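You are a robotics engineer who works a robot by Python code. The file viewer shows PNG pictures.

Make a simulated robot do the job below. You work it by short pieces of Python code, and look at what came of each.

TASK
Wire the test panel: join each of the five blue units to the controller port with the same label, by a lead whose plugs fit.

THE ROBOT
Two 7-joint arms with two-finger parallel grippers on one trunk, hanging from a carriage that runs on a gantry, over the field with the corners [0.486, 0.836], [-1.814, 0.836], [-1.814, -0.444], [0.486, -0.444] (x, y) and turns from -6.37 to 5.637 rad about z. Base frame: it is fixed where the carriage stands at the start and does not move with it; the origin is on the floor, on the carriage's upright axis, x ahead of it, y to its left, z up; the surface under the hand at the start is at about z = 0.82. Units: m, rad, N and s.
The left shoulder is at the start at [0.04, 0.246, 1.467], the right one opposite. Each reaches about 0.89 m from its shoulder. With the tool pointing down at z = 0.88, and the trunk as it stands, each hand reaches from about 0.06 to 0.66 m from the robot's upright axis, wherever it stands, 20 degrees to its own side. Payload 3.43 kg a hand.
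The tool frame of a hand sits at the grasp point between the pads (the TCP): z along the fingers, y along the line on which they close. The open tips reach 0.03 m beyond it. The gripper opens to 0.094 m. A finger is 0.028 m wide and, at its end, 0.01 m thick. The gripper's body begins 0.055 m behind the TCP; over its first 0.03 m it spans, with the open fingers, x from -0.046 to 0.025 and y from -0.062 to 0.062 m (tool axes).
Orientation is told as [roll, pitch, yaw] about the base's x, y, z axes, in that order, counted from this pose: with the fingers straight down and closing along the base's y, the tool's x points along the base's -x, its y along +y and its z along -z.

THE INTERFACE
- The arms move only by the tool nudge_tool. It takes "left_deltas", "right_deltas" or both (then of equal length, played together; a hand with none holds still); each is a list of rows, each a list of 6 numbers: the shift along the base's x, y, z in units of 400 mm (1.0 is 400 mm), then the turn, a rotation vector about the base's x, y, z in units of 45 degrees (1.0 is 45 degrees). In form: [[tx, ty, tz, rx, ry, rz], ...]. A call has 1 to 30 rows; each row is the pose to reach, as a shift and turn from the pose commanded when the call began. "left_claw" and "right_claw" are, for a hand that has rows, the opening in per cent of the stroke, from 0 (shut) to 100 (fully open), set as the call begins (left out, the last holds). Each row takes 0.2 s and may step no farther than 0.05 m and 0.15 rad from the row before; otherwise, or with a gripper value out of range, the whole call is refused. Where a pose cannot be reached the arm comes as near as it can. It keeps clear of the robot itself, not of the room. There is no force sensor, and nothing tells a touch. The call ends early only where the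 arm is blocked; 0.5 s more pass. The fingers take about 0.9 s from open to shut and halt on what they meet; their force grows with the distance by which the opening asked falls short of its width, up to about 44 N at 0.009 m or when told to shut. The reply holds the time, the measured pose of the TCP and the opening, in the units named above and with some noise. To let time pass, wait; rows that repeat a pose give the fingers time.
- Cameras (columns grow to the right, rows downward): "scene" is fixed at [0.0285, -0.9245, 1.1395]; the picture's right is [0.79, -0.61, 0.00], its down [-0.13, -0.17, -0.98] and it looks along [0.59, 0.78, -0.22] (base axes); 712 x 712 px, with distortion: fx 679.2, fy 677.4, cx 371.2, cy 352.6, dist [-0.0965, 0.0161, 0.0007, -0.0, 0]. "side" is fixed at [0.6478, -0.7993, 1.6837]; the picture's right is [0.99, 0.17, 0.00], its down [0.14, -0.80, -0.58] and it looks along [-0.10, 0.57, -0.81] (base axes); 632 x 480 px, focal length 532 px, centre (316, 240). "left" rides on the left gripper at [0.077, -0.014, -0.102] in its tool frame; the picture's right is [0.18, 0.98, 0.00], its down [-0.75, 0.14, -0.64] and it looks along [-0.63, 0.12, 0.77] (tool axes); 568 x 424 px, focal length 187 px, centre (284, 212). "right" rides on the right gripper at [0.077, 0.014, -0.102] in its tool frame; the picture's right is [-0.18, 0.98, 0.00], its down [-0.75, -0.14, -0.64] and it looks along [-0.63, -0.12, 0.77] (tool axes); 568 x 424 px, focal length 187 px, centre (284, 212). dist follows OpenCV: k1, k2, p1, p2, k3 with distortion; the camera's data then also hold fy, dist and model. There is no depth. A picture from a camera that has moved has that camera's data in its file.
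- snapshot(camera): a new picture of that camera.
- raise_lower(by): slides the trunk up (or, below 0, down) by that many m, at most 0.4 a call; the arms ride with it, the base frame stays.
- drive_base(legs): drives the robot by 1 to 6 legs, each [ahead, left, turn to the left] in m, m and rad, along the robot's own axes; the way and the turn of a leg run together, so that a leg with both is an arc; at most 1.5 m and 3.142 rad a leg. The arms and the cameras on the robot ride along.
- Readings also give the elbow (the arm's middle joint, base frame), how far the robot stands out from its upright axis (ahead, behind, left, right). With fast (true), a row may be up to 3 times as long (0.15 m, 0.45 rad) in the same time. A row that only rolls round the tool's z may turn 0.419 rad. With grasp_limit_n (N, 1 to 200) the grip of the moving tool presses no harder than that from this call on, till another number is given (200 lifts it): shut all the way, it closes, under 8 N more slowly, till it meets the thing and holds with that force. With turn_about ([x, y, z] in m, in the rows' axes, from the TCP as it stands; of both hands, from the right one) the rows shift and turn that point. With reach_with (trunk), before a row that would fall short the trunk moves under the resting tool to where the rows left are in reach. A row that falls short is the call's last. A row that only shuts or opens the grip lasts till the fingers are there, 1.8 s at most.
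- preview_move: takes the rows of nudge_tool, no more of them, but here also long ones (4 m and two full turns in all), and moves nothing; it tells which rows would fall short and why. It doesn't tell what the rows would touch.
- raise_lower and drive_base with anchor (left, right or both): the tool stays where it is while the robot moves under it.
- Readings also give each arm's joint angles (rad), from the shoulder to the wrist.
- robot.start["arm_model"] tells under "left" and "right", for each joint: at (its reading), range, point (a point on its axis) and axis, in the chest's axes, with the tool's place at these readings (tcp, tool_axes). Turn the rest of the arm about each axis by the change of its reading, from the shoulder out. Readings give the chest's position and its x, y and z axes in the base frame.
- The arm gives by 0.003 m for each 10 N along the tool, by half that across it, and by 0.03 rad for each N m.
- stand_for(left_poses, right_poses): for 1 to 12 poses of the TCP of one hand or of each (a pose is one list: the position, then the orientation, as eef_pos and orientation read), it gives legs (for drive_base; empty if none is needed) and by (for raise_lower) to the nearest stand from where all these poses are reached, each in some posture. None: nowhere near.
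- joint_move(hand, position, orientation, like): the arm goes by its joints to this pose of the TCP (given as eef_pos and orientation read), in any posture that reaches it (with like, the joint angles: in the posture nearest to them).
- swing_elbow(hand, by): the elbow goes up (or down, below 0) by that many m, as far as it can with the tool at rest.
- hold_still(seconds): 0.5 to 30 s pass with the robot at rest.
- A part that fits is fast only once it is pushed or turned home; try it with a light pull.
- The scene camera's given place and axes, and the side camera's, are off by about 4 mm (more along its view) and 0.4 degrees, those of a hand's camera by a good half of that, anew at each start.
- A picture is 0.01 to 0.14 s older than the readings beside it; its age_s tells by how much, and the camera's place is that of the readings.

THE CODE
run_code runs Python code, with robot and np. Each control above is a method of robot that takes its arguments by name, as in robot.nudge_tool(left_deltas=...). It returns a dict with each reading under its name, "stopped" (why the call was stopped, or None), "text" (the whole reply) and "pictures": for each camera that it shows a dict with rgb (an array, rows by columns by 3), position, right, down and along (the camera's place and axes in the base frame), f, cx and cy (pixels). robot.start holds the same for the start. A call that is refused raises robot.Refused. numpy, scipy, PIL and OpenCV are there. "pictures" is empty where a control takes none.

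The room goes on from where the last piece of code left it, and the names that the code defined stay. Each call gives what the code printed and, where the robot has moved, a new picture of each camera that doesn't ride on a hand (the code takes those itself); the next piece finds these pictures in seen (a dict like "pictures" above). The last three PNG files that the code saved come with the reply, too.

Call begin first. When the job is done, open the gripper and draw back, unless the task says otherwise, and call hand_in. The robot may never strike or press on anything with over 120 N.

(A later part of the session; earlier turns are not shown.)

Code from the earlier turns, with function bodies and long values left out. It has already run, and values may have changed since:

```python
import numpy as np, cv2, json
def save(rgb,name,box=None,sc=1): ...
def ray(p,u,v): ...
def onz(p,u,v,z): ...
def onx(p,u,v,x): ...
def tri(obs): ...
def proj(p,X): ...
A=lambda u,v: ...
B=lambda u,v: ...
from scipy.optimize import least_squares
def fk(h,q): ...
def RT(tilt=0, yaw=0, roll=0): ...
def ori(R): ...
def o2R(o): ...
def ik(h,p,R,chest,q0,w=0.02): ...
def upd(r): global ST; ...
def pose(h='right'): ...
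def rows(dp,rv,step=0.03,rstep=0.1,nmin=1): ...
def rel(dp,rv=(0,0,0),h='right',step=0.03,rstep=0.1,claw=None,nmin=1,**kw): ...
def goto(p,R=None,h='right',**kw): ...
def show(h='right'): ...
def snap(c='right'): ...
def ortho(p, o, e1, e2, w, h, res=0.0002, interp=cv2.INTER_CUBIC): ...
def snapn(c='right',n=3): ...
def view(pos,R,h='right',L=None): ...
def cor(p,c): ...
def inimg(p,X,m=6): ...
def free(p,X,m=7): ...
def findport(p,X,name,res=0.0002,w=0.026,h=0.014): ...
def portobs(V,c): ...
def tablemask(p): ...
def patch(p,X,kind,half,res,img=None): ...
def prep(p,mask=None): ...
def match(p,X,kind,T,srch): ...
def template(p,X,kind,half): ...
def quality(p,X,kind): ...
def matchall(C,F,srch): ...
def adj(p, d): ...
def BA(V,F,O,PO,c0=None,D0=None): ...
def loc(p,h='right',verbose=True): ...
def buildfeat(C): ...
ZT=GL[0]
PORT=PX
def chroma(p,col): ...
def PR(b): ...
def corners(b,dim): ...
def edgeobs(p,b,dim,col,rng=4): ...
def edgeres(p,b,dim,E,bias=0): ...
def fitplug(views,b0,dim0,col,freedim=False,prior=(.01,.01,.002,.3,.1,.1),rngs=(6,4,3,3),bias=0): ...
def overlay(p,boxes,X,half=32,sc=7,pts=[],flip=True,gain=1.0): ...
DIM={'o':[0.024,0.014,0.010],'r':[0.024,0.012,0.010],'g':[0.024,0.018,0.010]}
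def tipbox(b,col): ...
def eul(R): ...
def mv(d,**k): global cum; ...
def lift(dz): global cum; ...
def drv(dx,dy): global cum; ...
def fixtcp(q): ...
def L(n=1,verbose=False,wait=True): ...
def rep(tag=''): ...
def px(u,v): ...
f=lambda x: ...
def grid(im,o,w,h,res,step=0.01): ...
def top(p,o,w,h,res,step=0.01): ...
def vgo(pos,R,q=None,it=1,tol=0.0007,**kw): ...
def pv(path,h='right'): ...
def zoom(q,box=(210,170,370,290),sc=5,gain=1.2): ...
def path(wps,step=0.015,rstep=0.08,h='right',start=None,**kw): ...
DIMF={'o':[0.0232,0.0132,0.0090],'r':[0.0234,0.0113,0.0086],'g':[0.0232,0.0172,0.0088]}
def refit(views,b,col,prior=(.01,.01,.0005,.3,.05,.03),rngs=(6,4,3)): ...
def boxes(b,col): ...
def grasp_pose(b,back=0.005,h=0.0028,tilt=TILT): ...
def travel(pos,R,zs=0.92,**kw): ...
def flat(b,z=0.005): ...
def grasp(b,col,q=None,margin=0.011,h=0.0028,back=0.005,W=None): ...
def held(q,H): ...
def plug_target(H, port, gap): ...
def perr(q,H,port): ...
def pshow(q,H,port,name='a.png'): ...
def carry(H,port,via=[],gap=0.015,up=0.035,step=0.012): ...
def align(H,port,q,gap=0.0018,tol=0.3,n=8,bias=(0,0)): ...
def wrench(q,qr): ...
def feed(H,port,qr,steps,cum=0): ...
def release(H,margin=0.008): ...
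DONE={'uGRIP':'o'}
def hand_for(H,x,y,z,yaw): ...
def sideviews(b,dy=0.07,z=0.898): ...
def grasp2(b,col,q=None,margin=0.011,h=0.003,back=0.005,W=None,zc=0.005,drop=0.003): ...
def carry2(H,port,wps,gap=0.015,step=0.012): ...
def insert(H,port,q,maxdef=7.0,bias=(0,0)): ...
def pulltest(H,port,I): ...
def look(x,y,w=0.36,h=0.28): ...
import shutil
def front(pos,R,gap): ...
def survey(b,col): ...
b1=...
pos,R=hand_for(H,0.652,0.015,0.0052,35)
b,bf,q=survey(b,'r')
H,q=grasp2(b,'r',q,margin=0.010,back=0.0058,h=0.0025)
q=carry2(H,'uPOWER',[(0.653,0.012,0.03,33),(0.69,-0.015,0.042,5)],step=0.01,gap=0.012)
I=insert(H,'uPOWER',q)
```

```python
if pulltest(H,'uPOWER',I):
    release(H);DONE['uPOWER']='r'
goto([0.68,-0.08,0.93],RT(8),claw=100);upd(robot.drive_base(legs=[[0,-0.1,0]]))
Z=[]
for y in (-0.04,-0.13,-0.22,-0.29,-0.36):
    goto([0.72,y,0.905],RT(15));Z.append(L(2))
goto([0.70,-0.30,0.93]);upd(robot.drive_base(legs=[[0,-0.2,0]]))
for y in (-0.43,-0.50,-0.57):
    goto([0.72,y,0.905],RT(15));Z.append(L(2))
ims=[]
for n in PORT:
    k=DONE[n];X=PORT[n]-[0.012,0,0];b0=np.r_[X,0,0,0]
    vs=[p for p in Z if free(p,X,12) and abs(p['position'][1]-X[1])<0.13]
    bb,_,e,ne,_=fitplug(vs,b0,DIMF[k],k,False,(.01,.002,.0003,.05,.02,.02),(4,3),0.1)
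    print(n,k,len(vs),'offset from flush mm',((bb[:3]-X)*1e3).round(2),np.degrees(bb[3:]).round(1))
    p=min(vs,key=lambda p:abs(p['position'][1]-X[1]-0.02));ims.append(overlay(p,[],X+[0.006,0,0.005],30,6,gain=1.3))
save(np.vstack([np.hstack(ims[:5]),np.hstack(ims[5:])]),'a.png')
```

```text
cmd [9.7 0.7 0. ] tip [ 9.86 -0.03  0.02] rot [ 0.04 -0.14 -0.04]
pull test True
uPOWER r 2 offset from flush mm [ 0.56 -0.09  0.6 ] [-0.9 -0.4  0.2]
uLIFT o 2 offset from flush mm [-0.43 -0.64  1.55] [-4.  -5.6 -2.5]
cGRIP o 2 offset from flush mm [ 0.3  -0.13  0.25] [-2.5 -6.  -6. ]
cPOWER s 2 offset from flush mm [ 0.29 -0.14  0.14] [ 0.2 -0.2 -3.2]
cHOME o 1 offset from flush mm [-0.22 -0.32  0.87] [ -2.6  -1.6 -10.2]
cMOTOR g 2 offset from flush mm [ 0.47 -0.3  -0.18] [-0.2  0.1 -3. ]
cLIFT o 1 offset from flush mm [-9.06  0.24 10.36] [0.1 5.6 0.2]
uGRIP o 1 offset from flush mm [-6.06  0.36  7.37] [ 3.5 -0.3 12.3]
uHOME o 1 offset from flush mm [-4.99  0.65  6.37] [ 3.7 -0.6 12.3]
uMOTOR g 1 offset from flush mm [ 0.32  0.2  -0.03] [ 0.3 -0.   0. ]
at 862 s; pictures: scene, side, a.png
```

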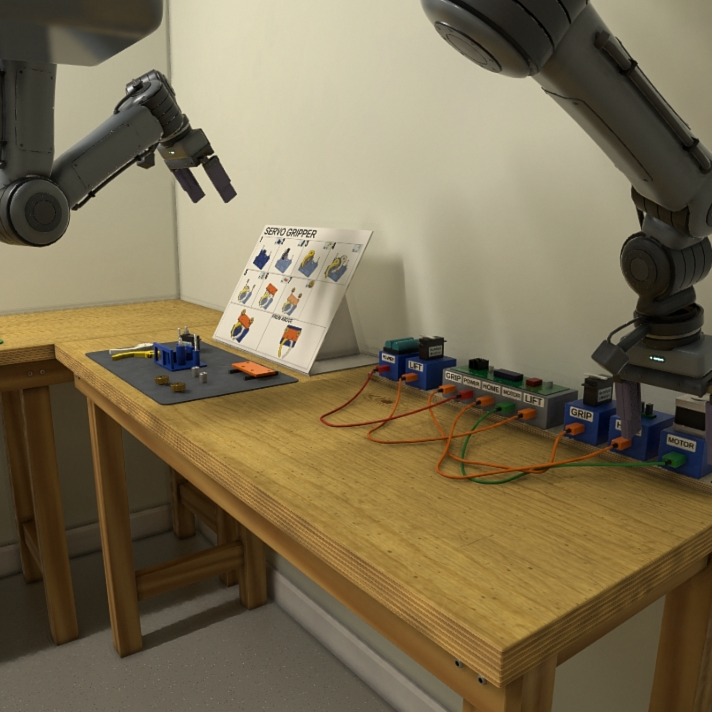

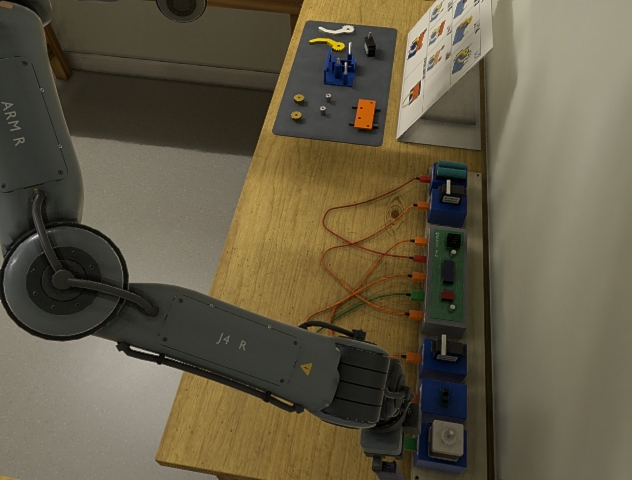

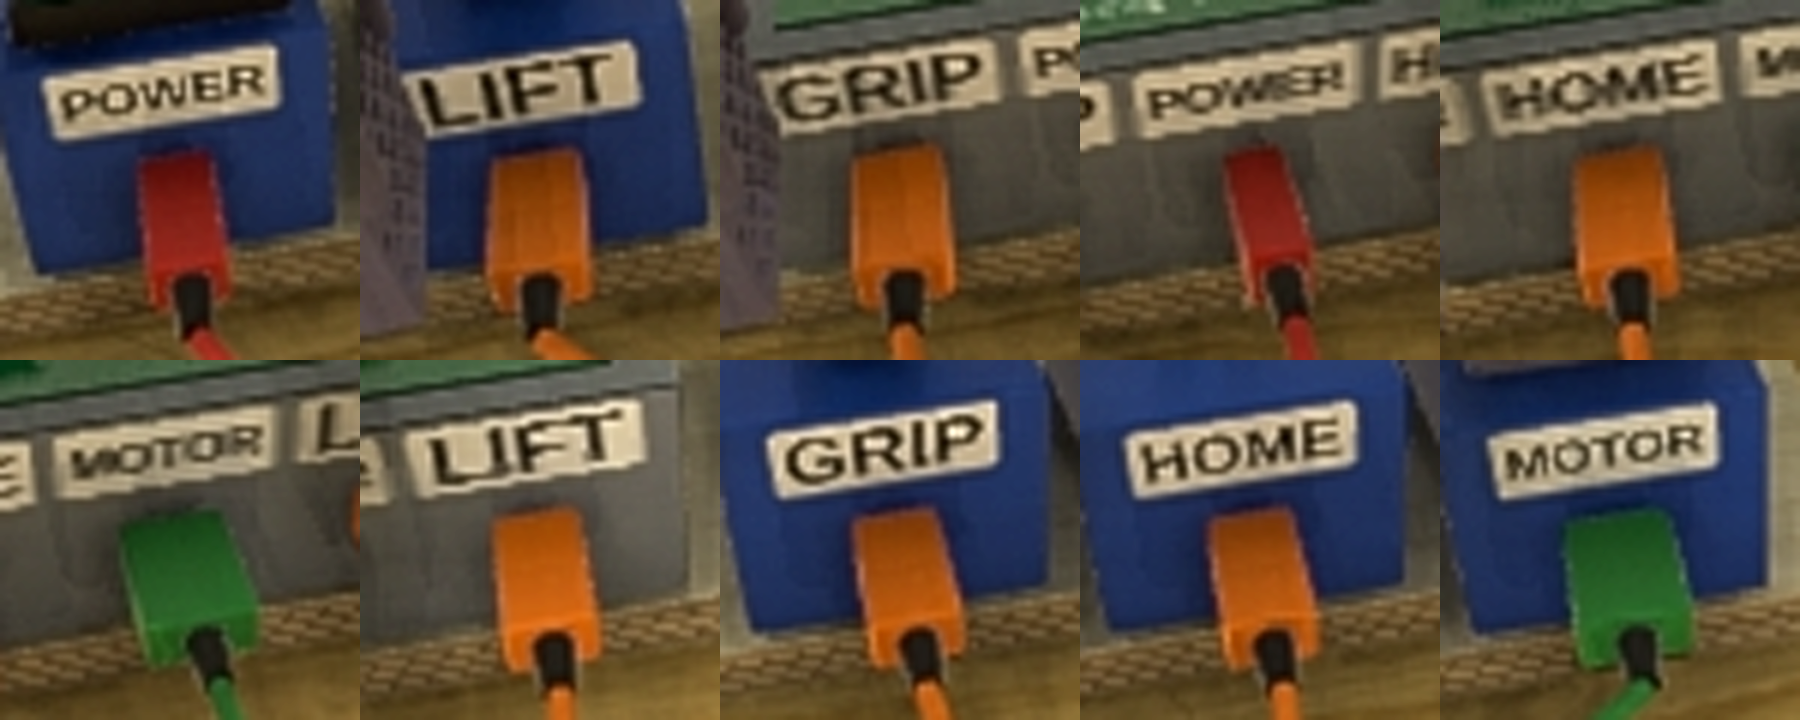

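```python
goto([0.72,-0.47,0.905],RT(15));Z.append(L(2));goto([0.72,-0.33,0.905],RT(15));Z.append(L(2))
ims=[]
for n in PORT:
    k=DONE[n];X=PORT[n]-[0.012,0,0];b0=np.r_[X,0,0,0]
    vs=[p for p in Z if free(p,X,12) and abs(p['position'][1]-X[1])<0.2]
    Es=[edgeobs(p,b0,DIMF[k],k,4) for p in vs]
    r=least_squares(lambda x:np.concatenate([edgeres(p,b0+[x[0],0,0,0,0,0],DIMF[k],E,x[1]) for p,E in zip(vs,Es) if len(E)]),[0,0],x_scale=[1e-3,1],loss='soft_l1',f_scale=0.4)
    print(n,len(vs),'along the port axis, mm from flush',(r.x[0]*1e3).round(2))
    p=min(vs,key=lambda p:abs(p['position'][1]-X[1]-0.02));ims.append(overlay(p,[(corners(b0,DIM[k]),(0,255,255))],X,24,7,gain=1.3))
save(np.vstack([np.hstack(ims[:5]),np.hstack(ims[5:])]),'a.png')
goto([0.64,-0.33,0.97],RT(15));q=L(2);save(q['rgb'][::-1,::-1],'b.png',(0,150,568,424),3)
goto([0.60,-0.36,1.08],RT(25));upd(robot.drive_base(legs=[[-0.25,0.1,0]]));upd(robot.hold_still(seconds=3));show();show('left')
p=snapn('side',3);save(p['rgb'],'c.png',(290,150,490,480),4)
```

```text
uPOWER 3 along the port axis, mm from flush 0.73
uLIFT 3 along the port axis, mm from flush 0.66
cGRIP 5 along the port axis, mm from flush 0.52
cPOWER 4 along the port axis, mm from flush 0.53
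cHOME 4 along the port axis, mm from flush 0.55
cMOTOR 6 along the port axis, mm from flush 0.44
cLIFT 4 along the port axis, mm from flush 0.3
uGRIP 3 along the port axis, mm from flush 0.76
uHOME 4 along the port axis, mm from flush 1.0
uMOTOR 2 along the port axis, mm from flush 0.49
right [0.3497, -0.2614, 1.08] [  0.17 -24.69  -0.34] gap 0.0939 q [0.536, 1.035, -0.892, 2.232, -1.314, -0.876, 2.393] t 873.6
left [0.3232, 0.3986, 1.1679] [  0.   -35.24   9.57] gap 0.0939 q [-0.178, -0.044, 0.325, 2.459, 0.826, -1.712, -0.939] t 873.6
at 874 s; pictures: scene, side, a.png, b.png, c.png
```

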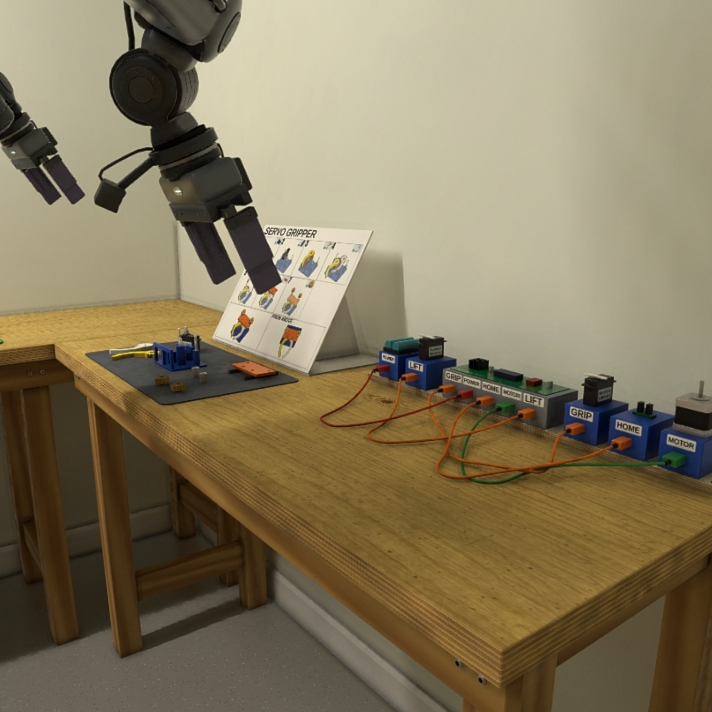

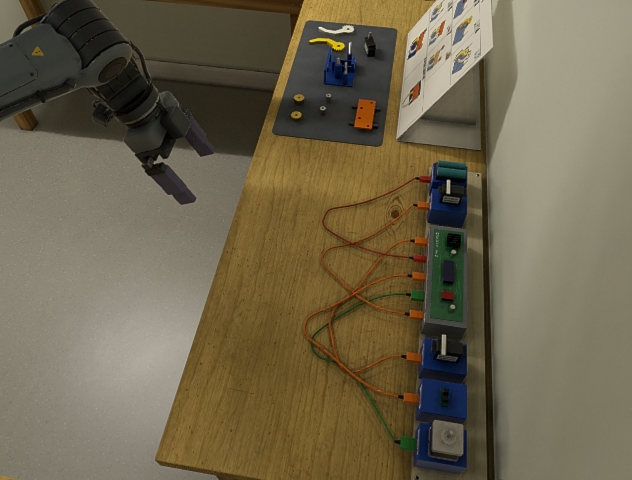

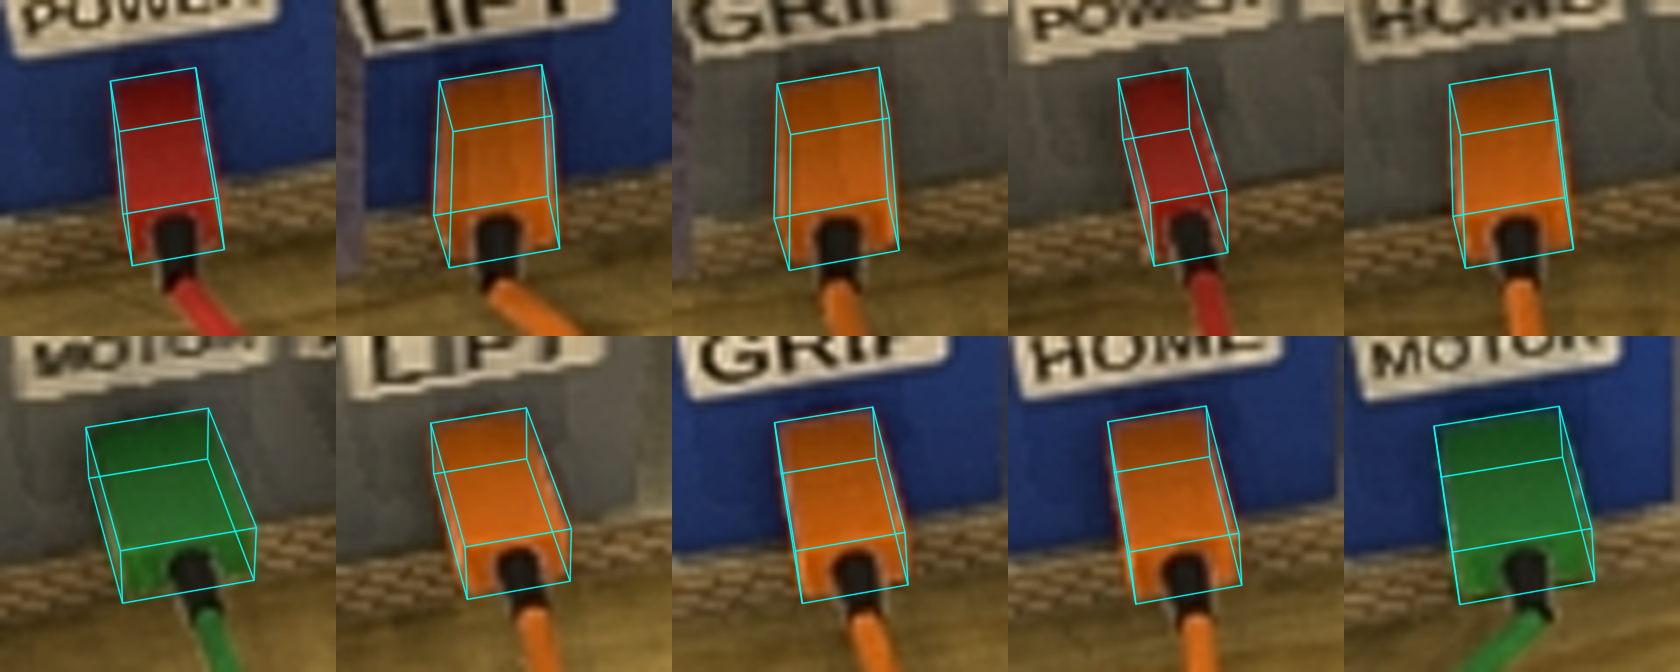

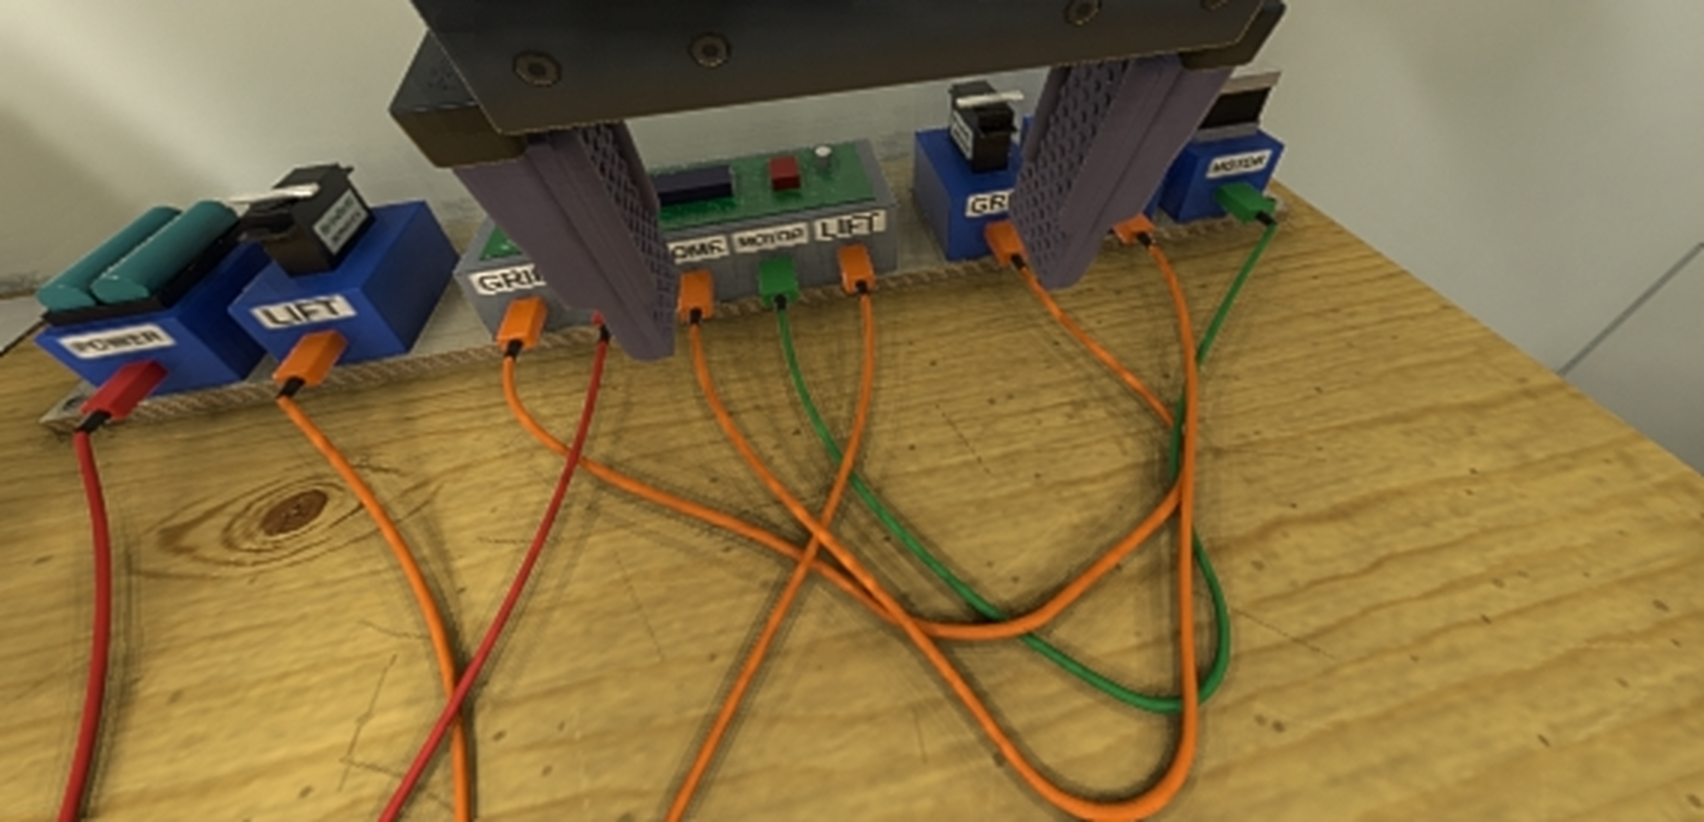

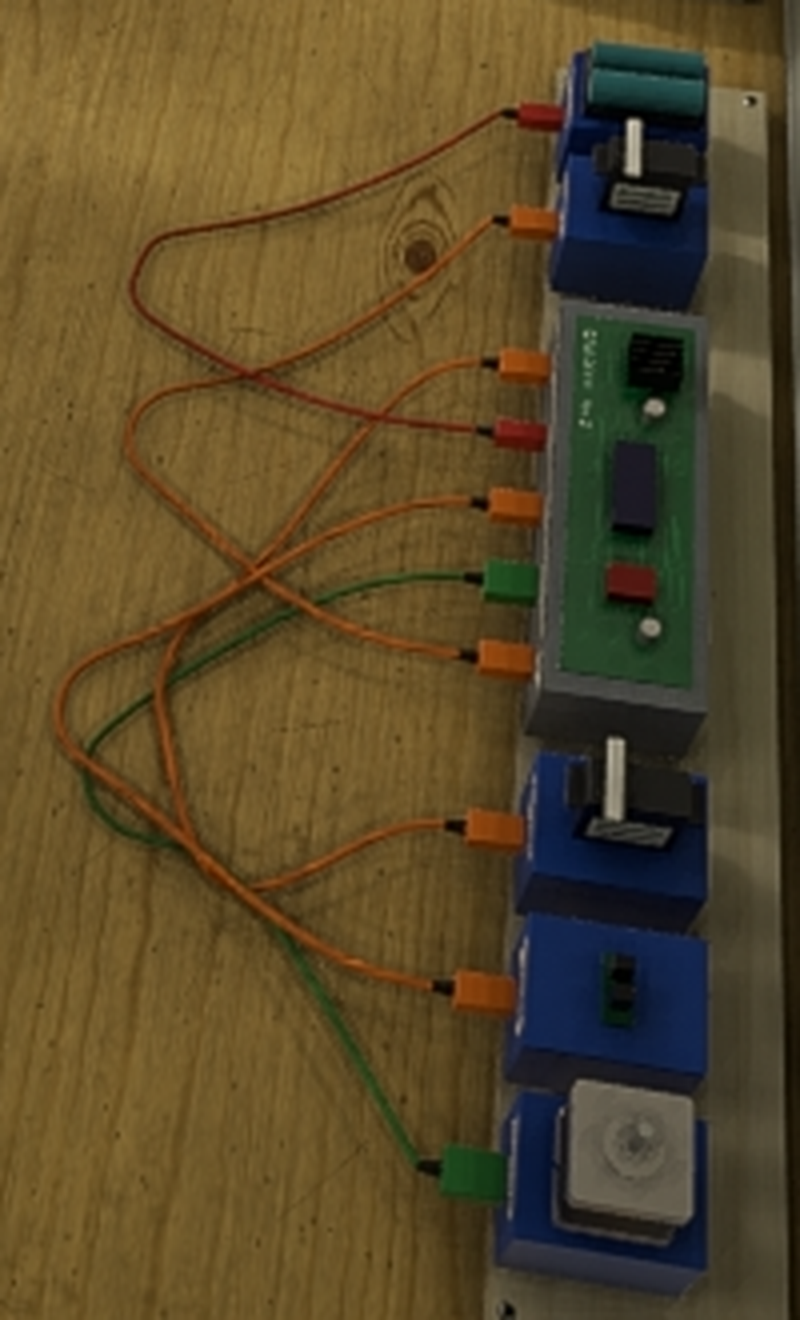

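```python
from PIL import Image
r = robot.hold_still(seconds=1.0)
print(r["text"][:1500])
for cam in ("side","scene"):
    s = robot.snapshot(camera=cam)
    im = Image.fromarray(np.asarray(s["pictures"][cam]["rgb"]).astype(np.uint8))
    im = im.resize((im.width*2, im.height*2), Image.LANCZOS)
    im.save(f"final_{cam}.png")
```

```text
time_s: 874.6
left_eef_pos: [0.3232, 0.3986, 1.1679]
left_orientation: [0.0, -0.615, 0.167]
left_finger_gap: 0.0939
left_joint angles: [-0.178, -0.044, 0.325, 2.459, 0.826, -1.712, -0.939]
left_elbow: [-0.0316, 0.2432, 1.1286]
right_eef_pos: [0.3497, -0.2614, 1.08]
right_orientation: [0.003, -0.431, -0.006]
right_finger_gap: 0.0939
right_joint angles: [0.536, 1.035, -0.892, 2.232, -1.314, -0.876, 2.393]
right_elbow: [0.1153, -0.5303, 1.3126]
trunk travel left (down, up): [-0.702, 0.079]
robot x, y, heading: [-0.0395, -0.0023, -0.004]
stands out: [0.416, 0.094, 0.464, 0.604]
chest position: [-0.0393, -0.0008, 1.4683]
chest axes: [[1.0, -0.0045, 0.0], [0.0045, 1.0, 0.0], [0.0, 0.0, 1.0]]
at 875 s; pictures: scene, side, final_side.png, final_scene.png
```

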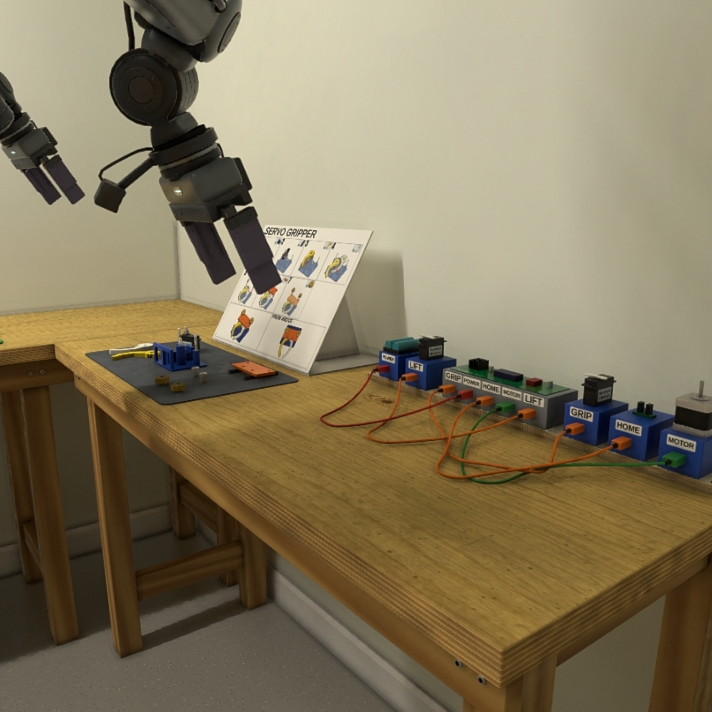

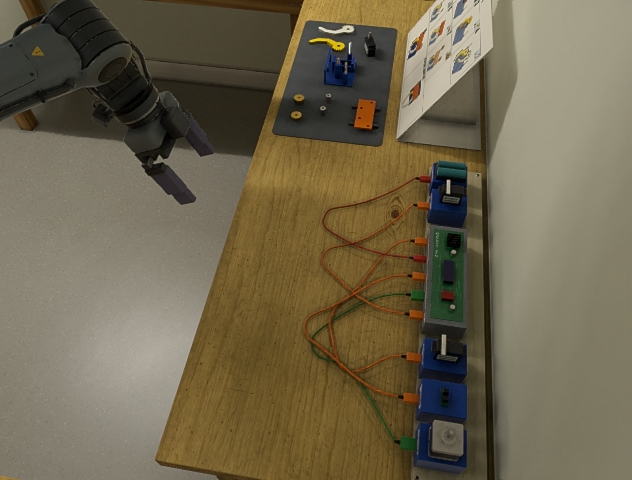

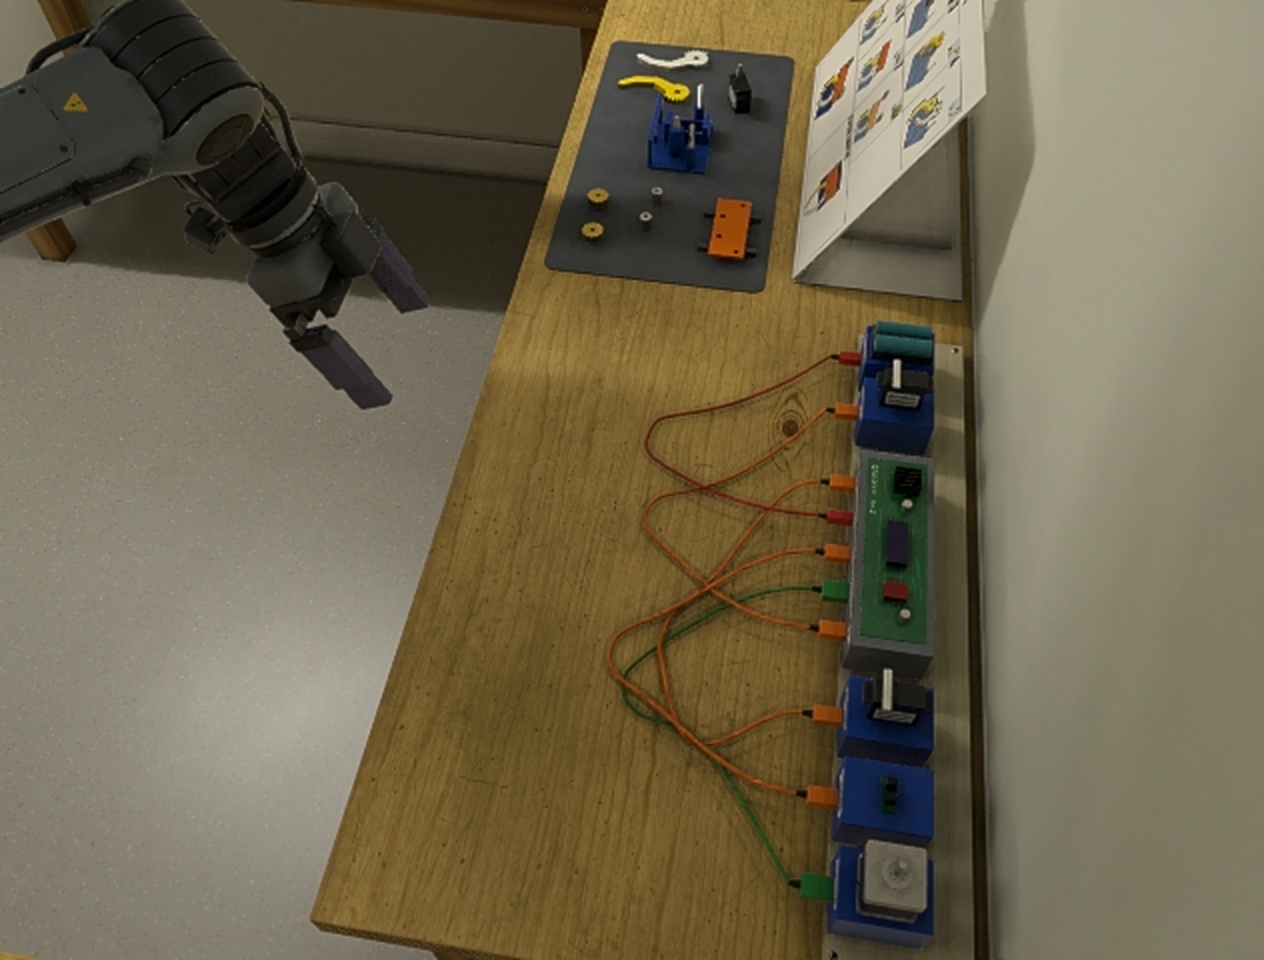

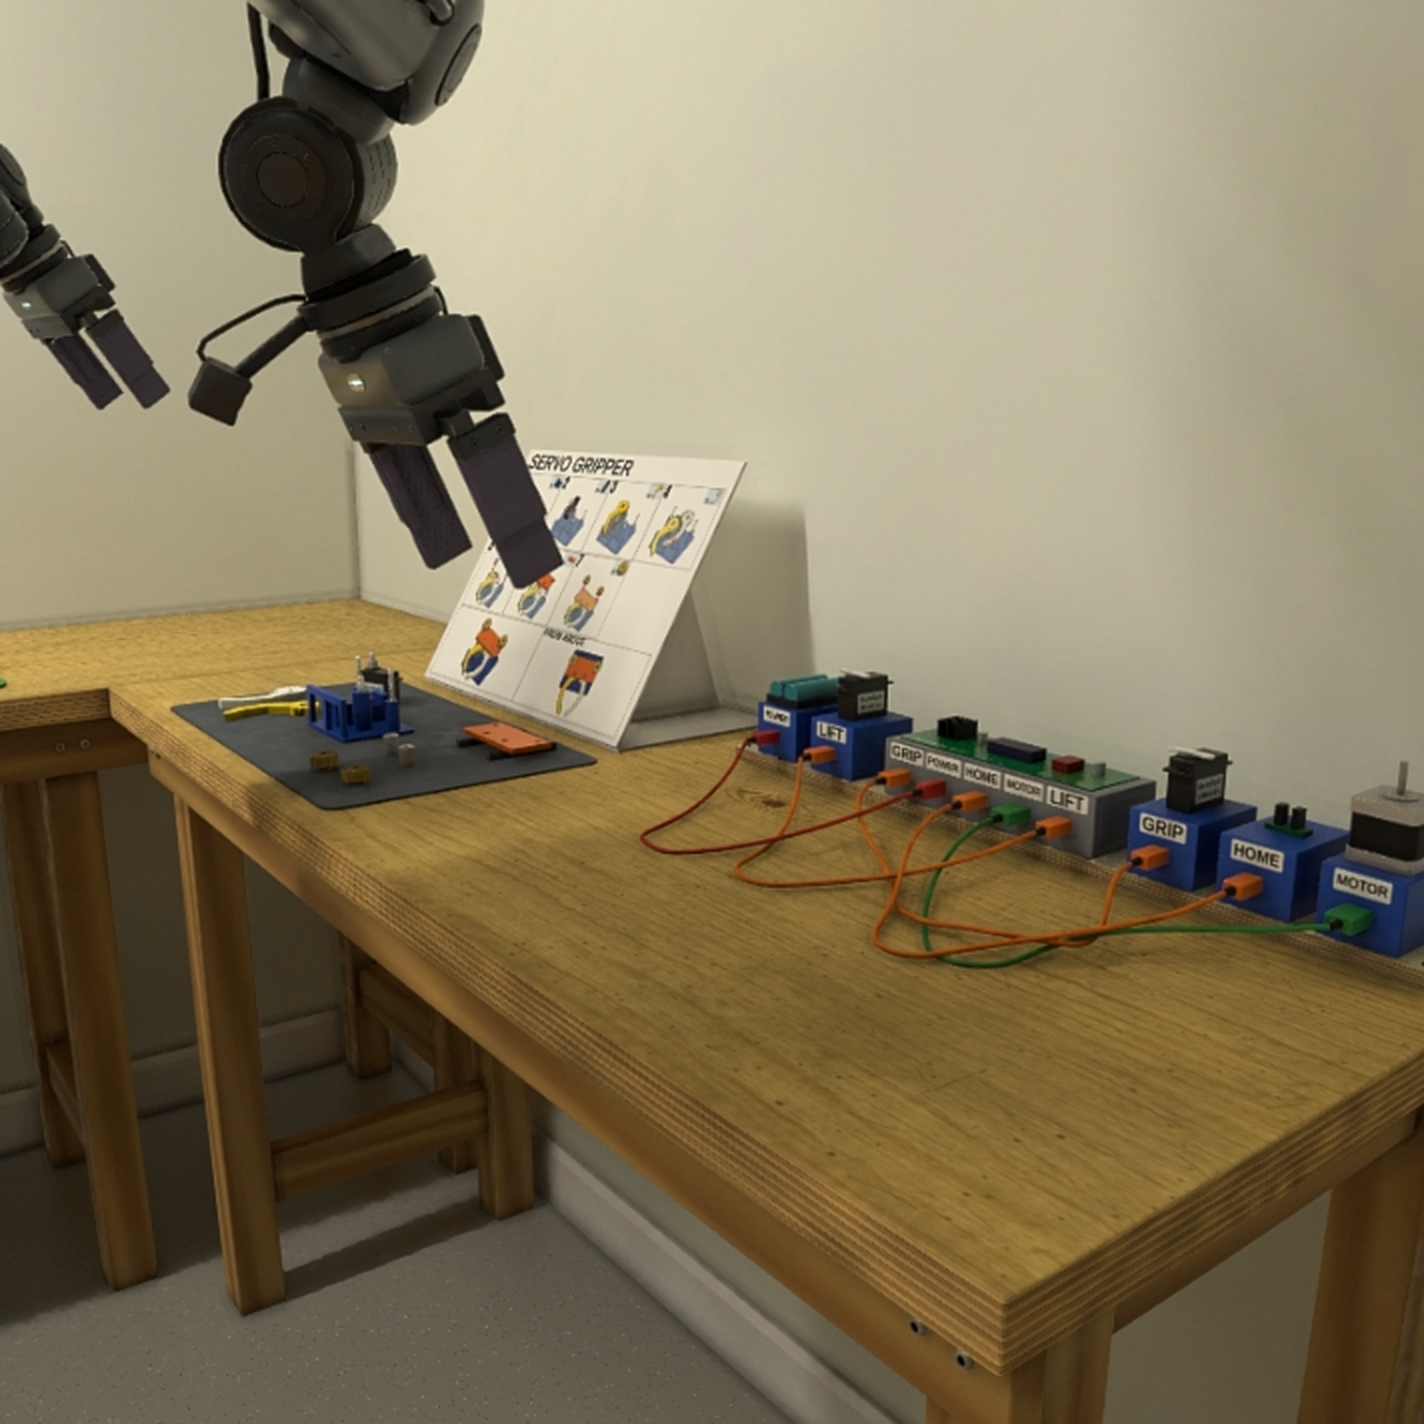

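Request:
hand_in()

```text
Handed in.
```

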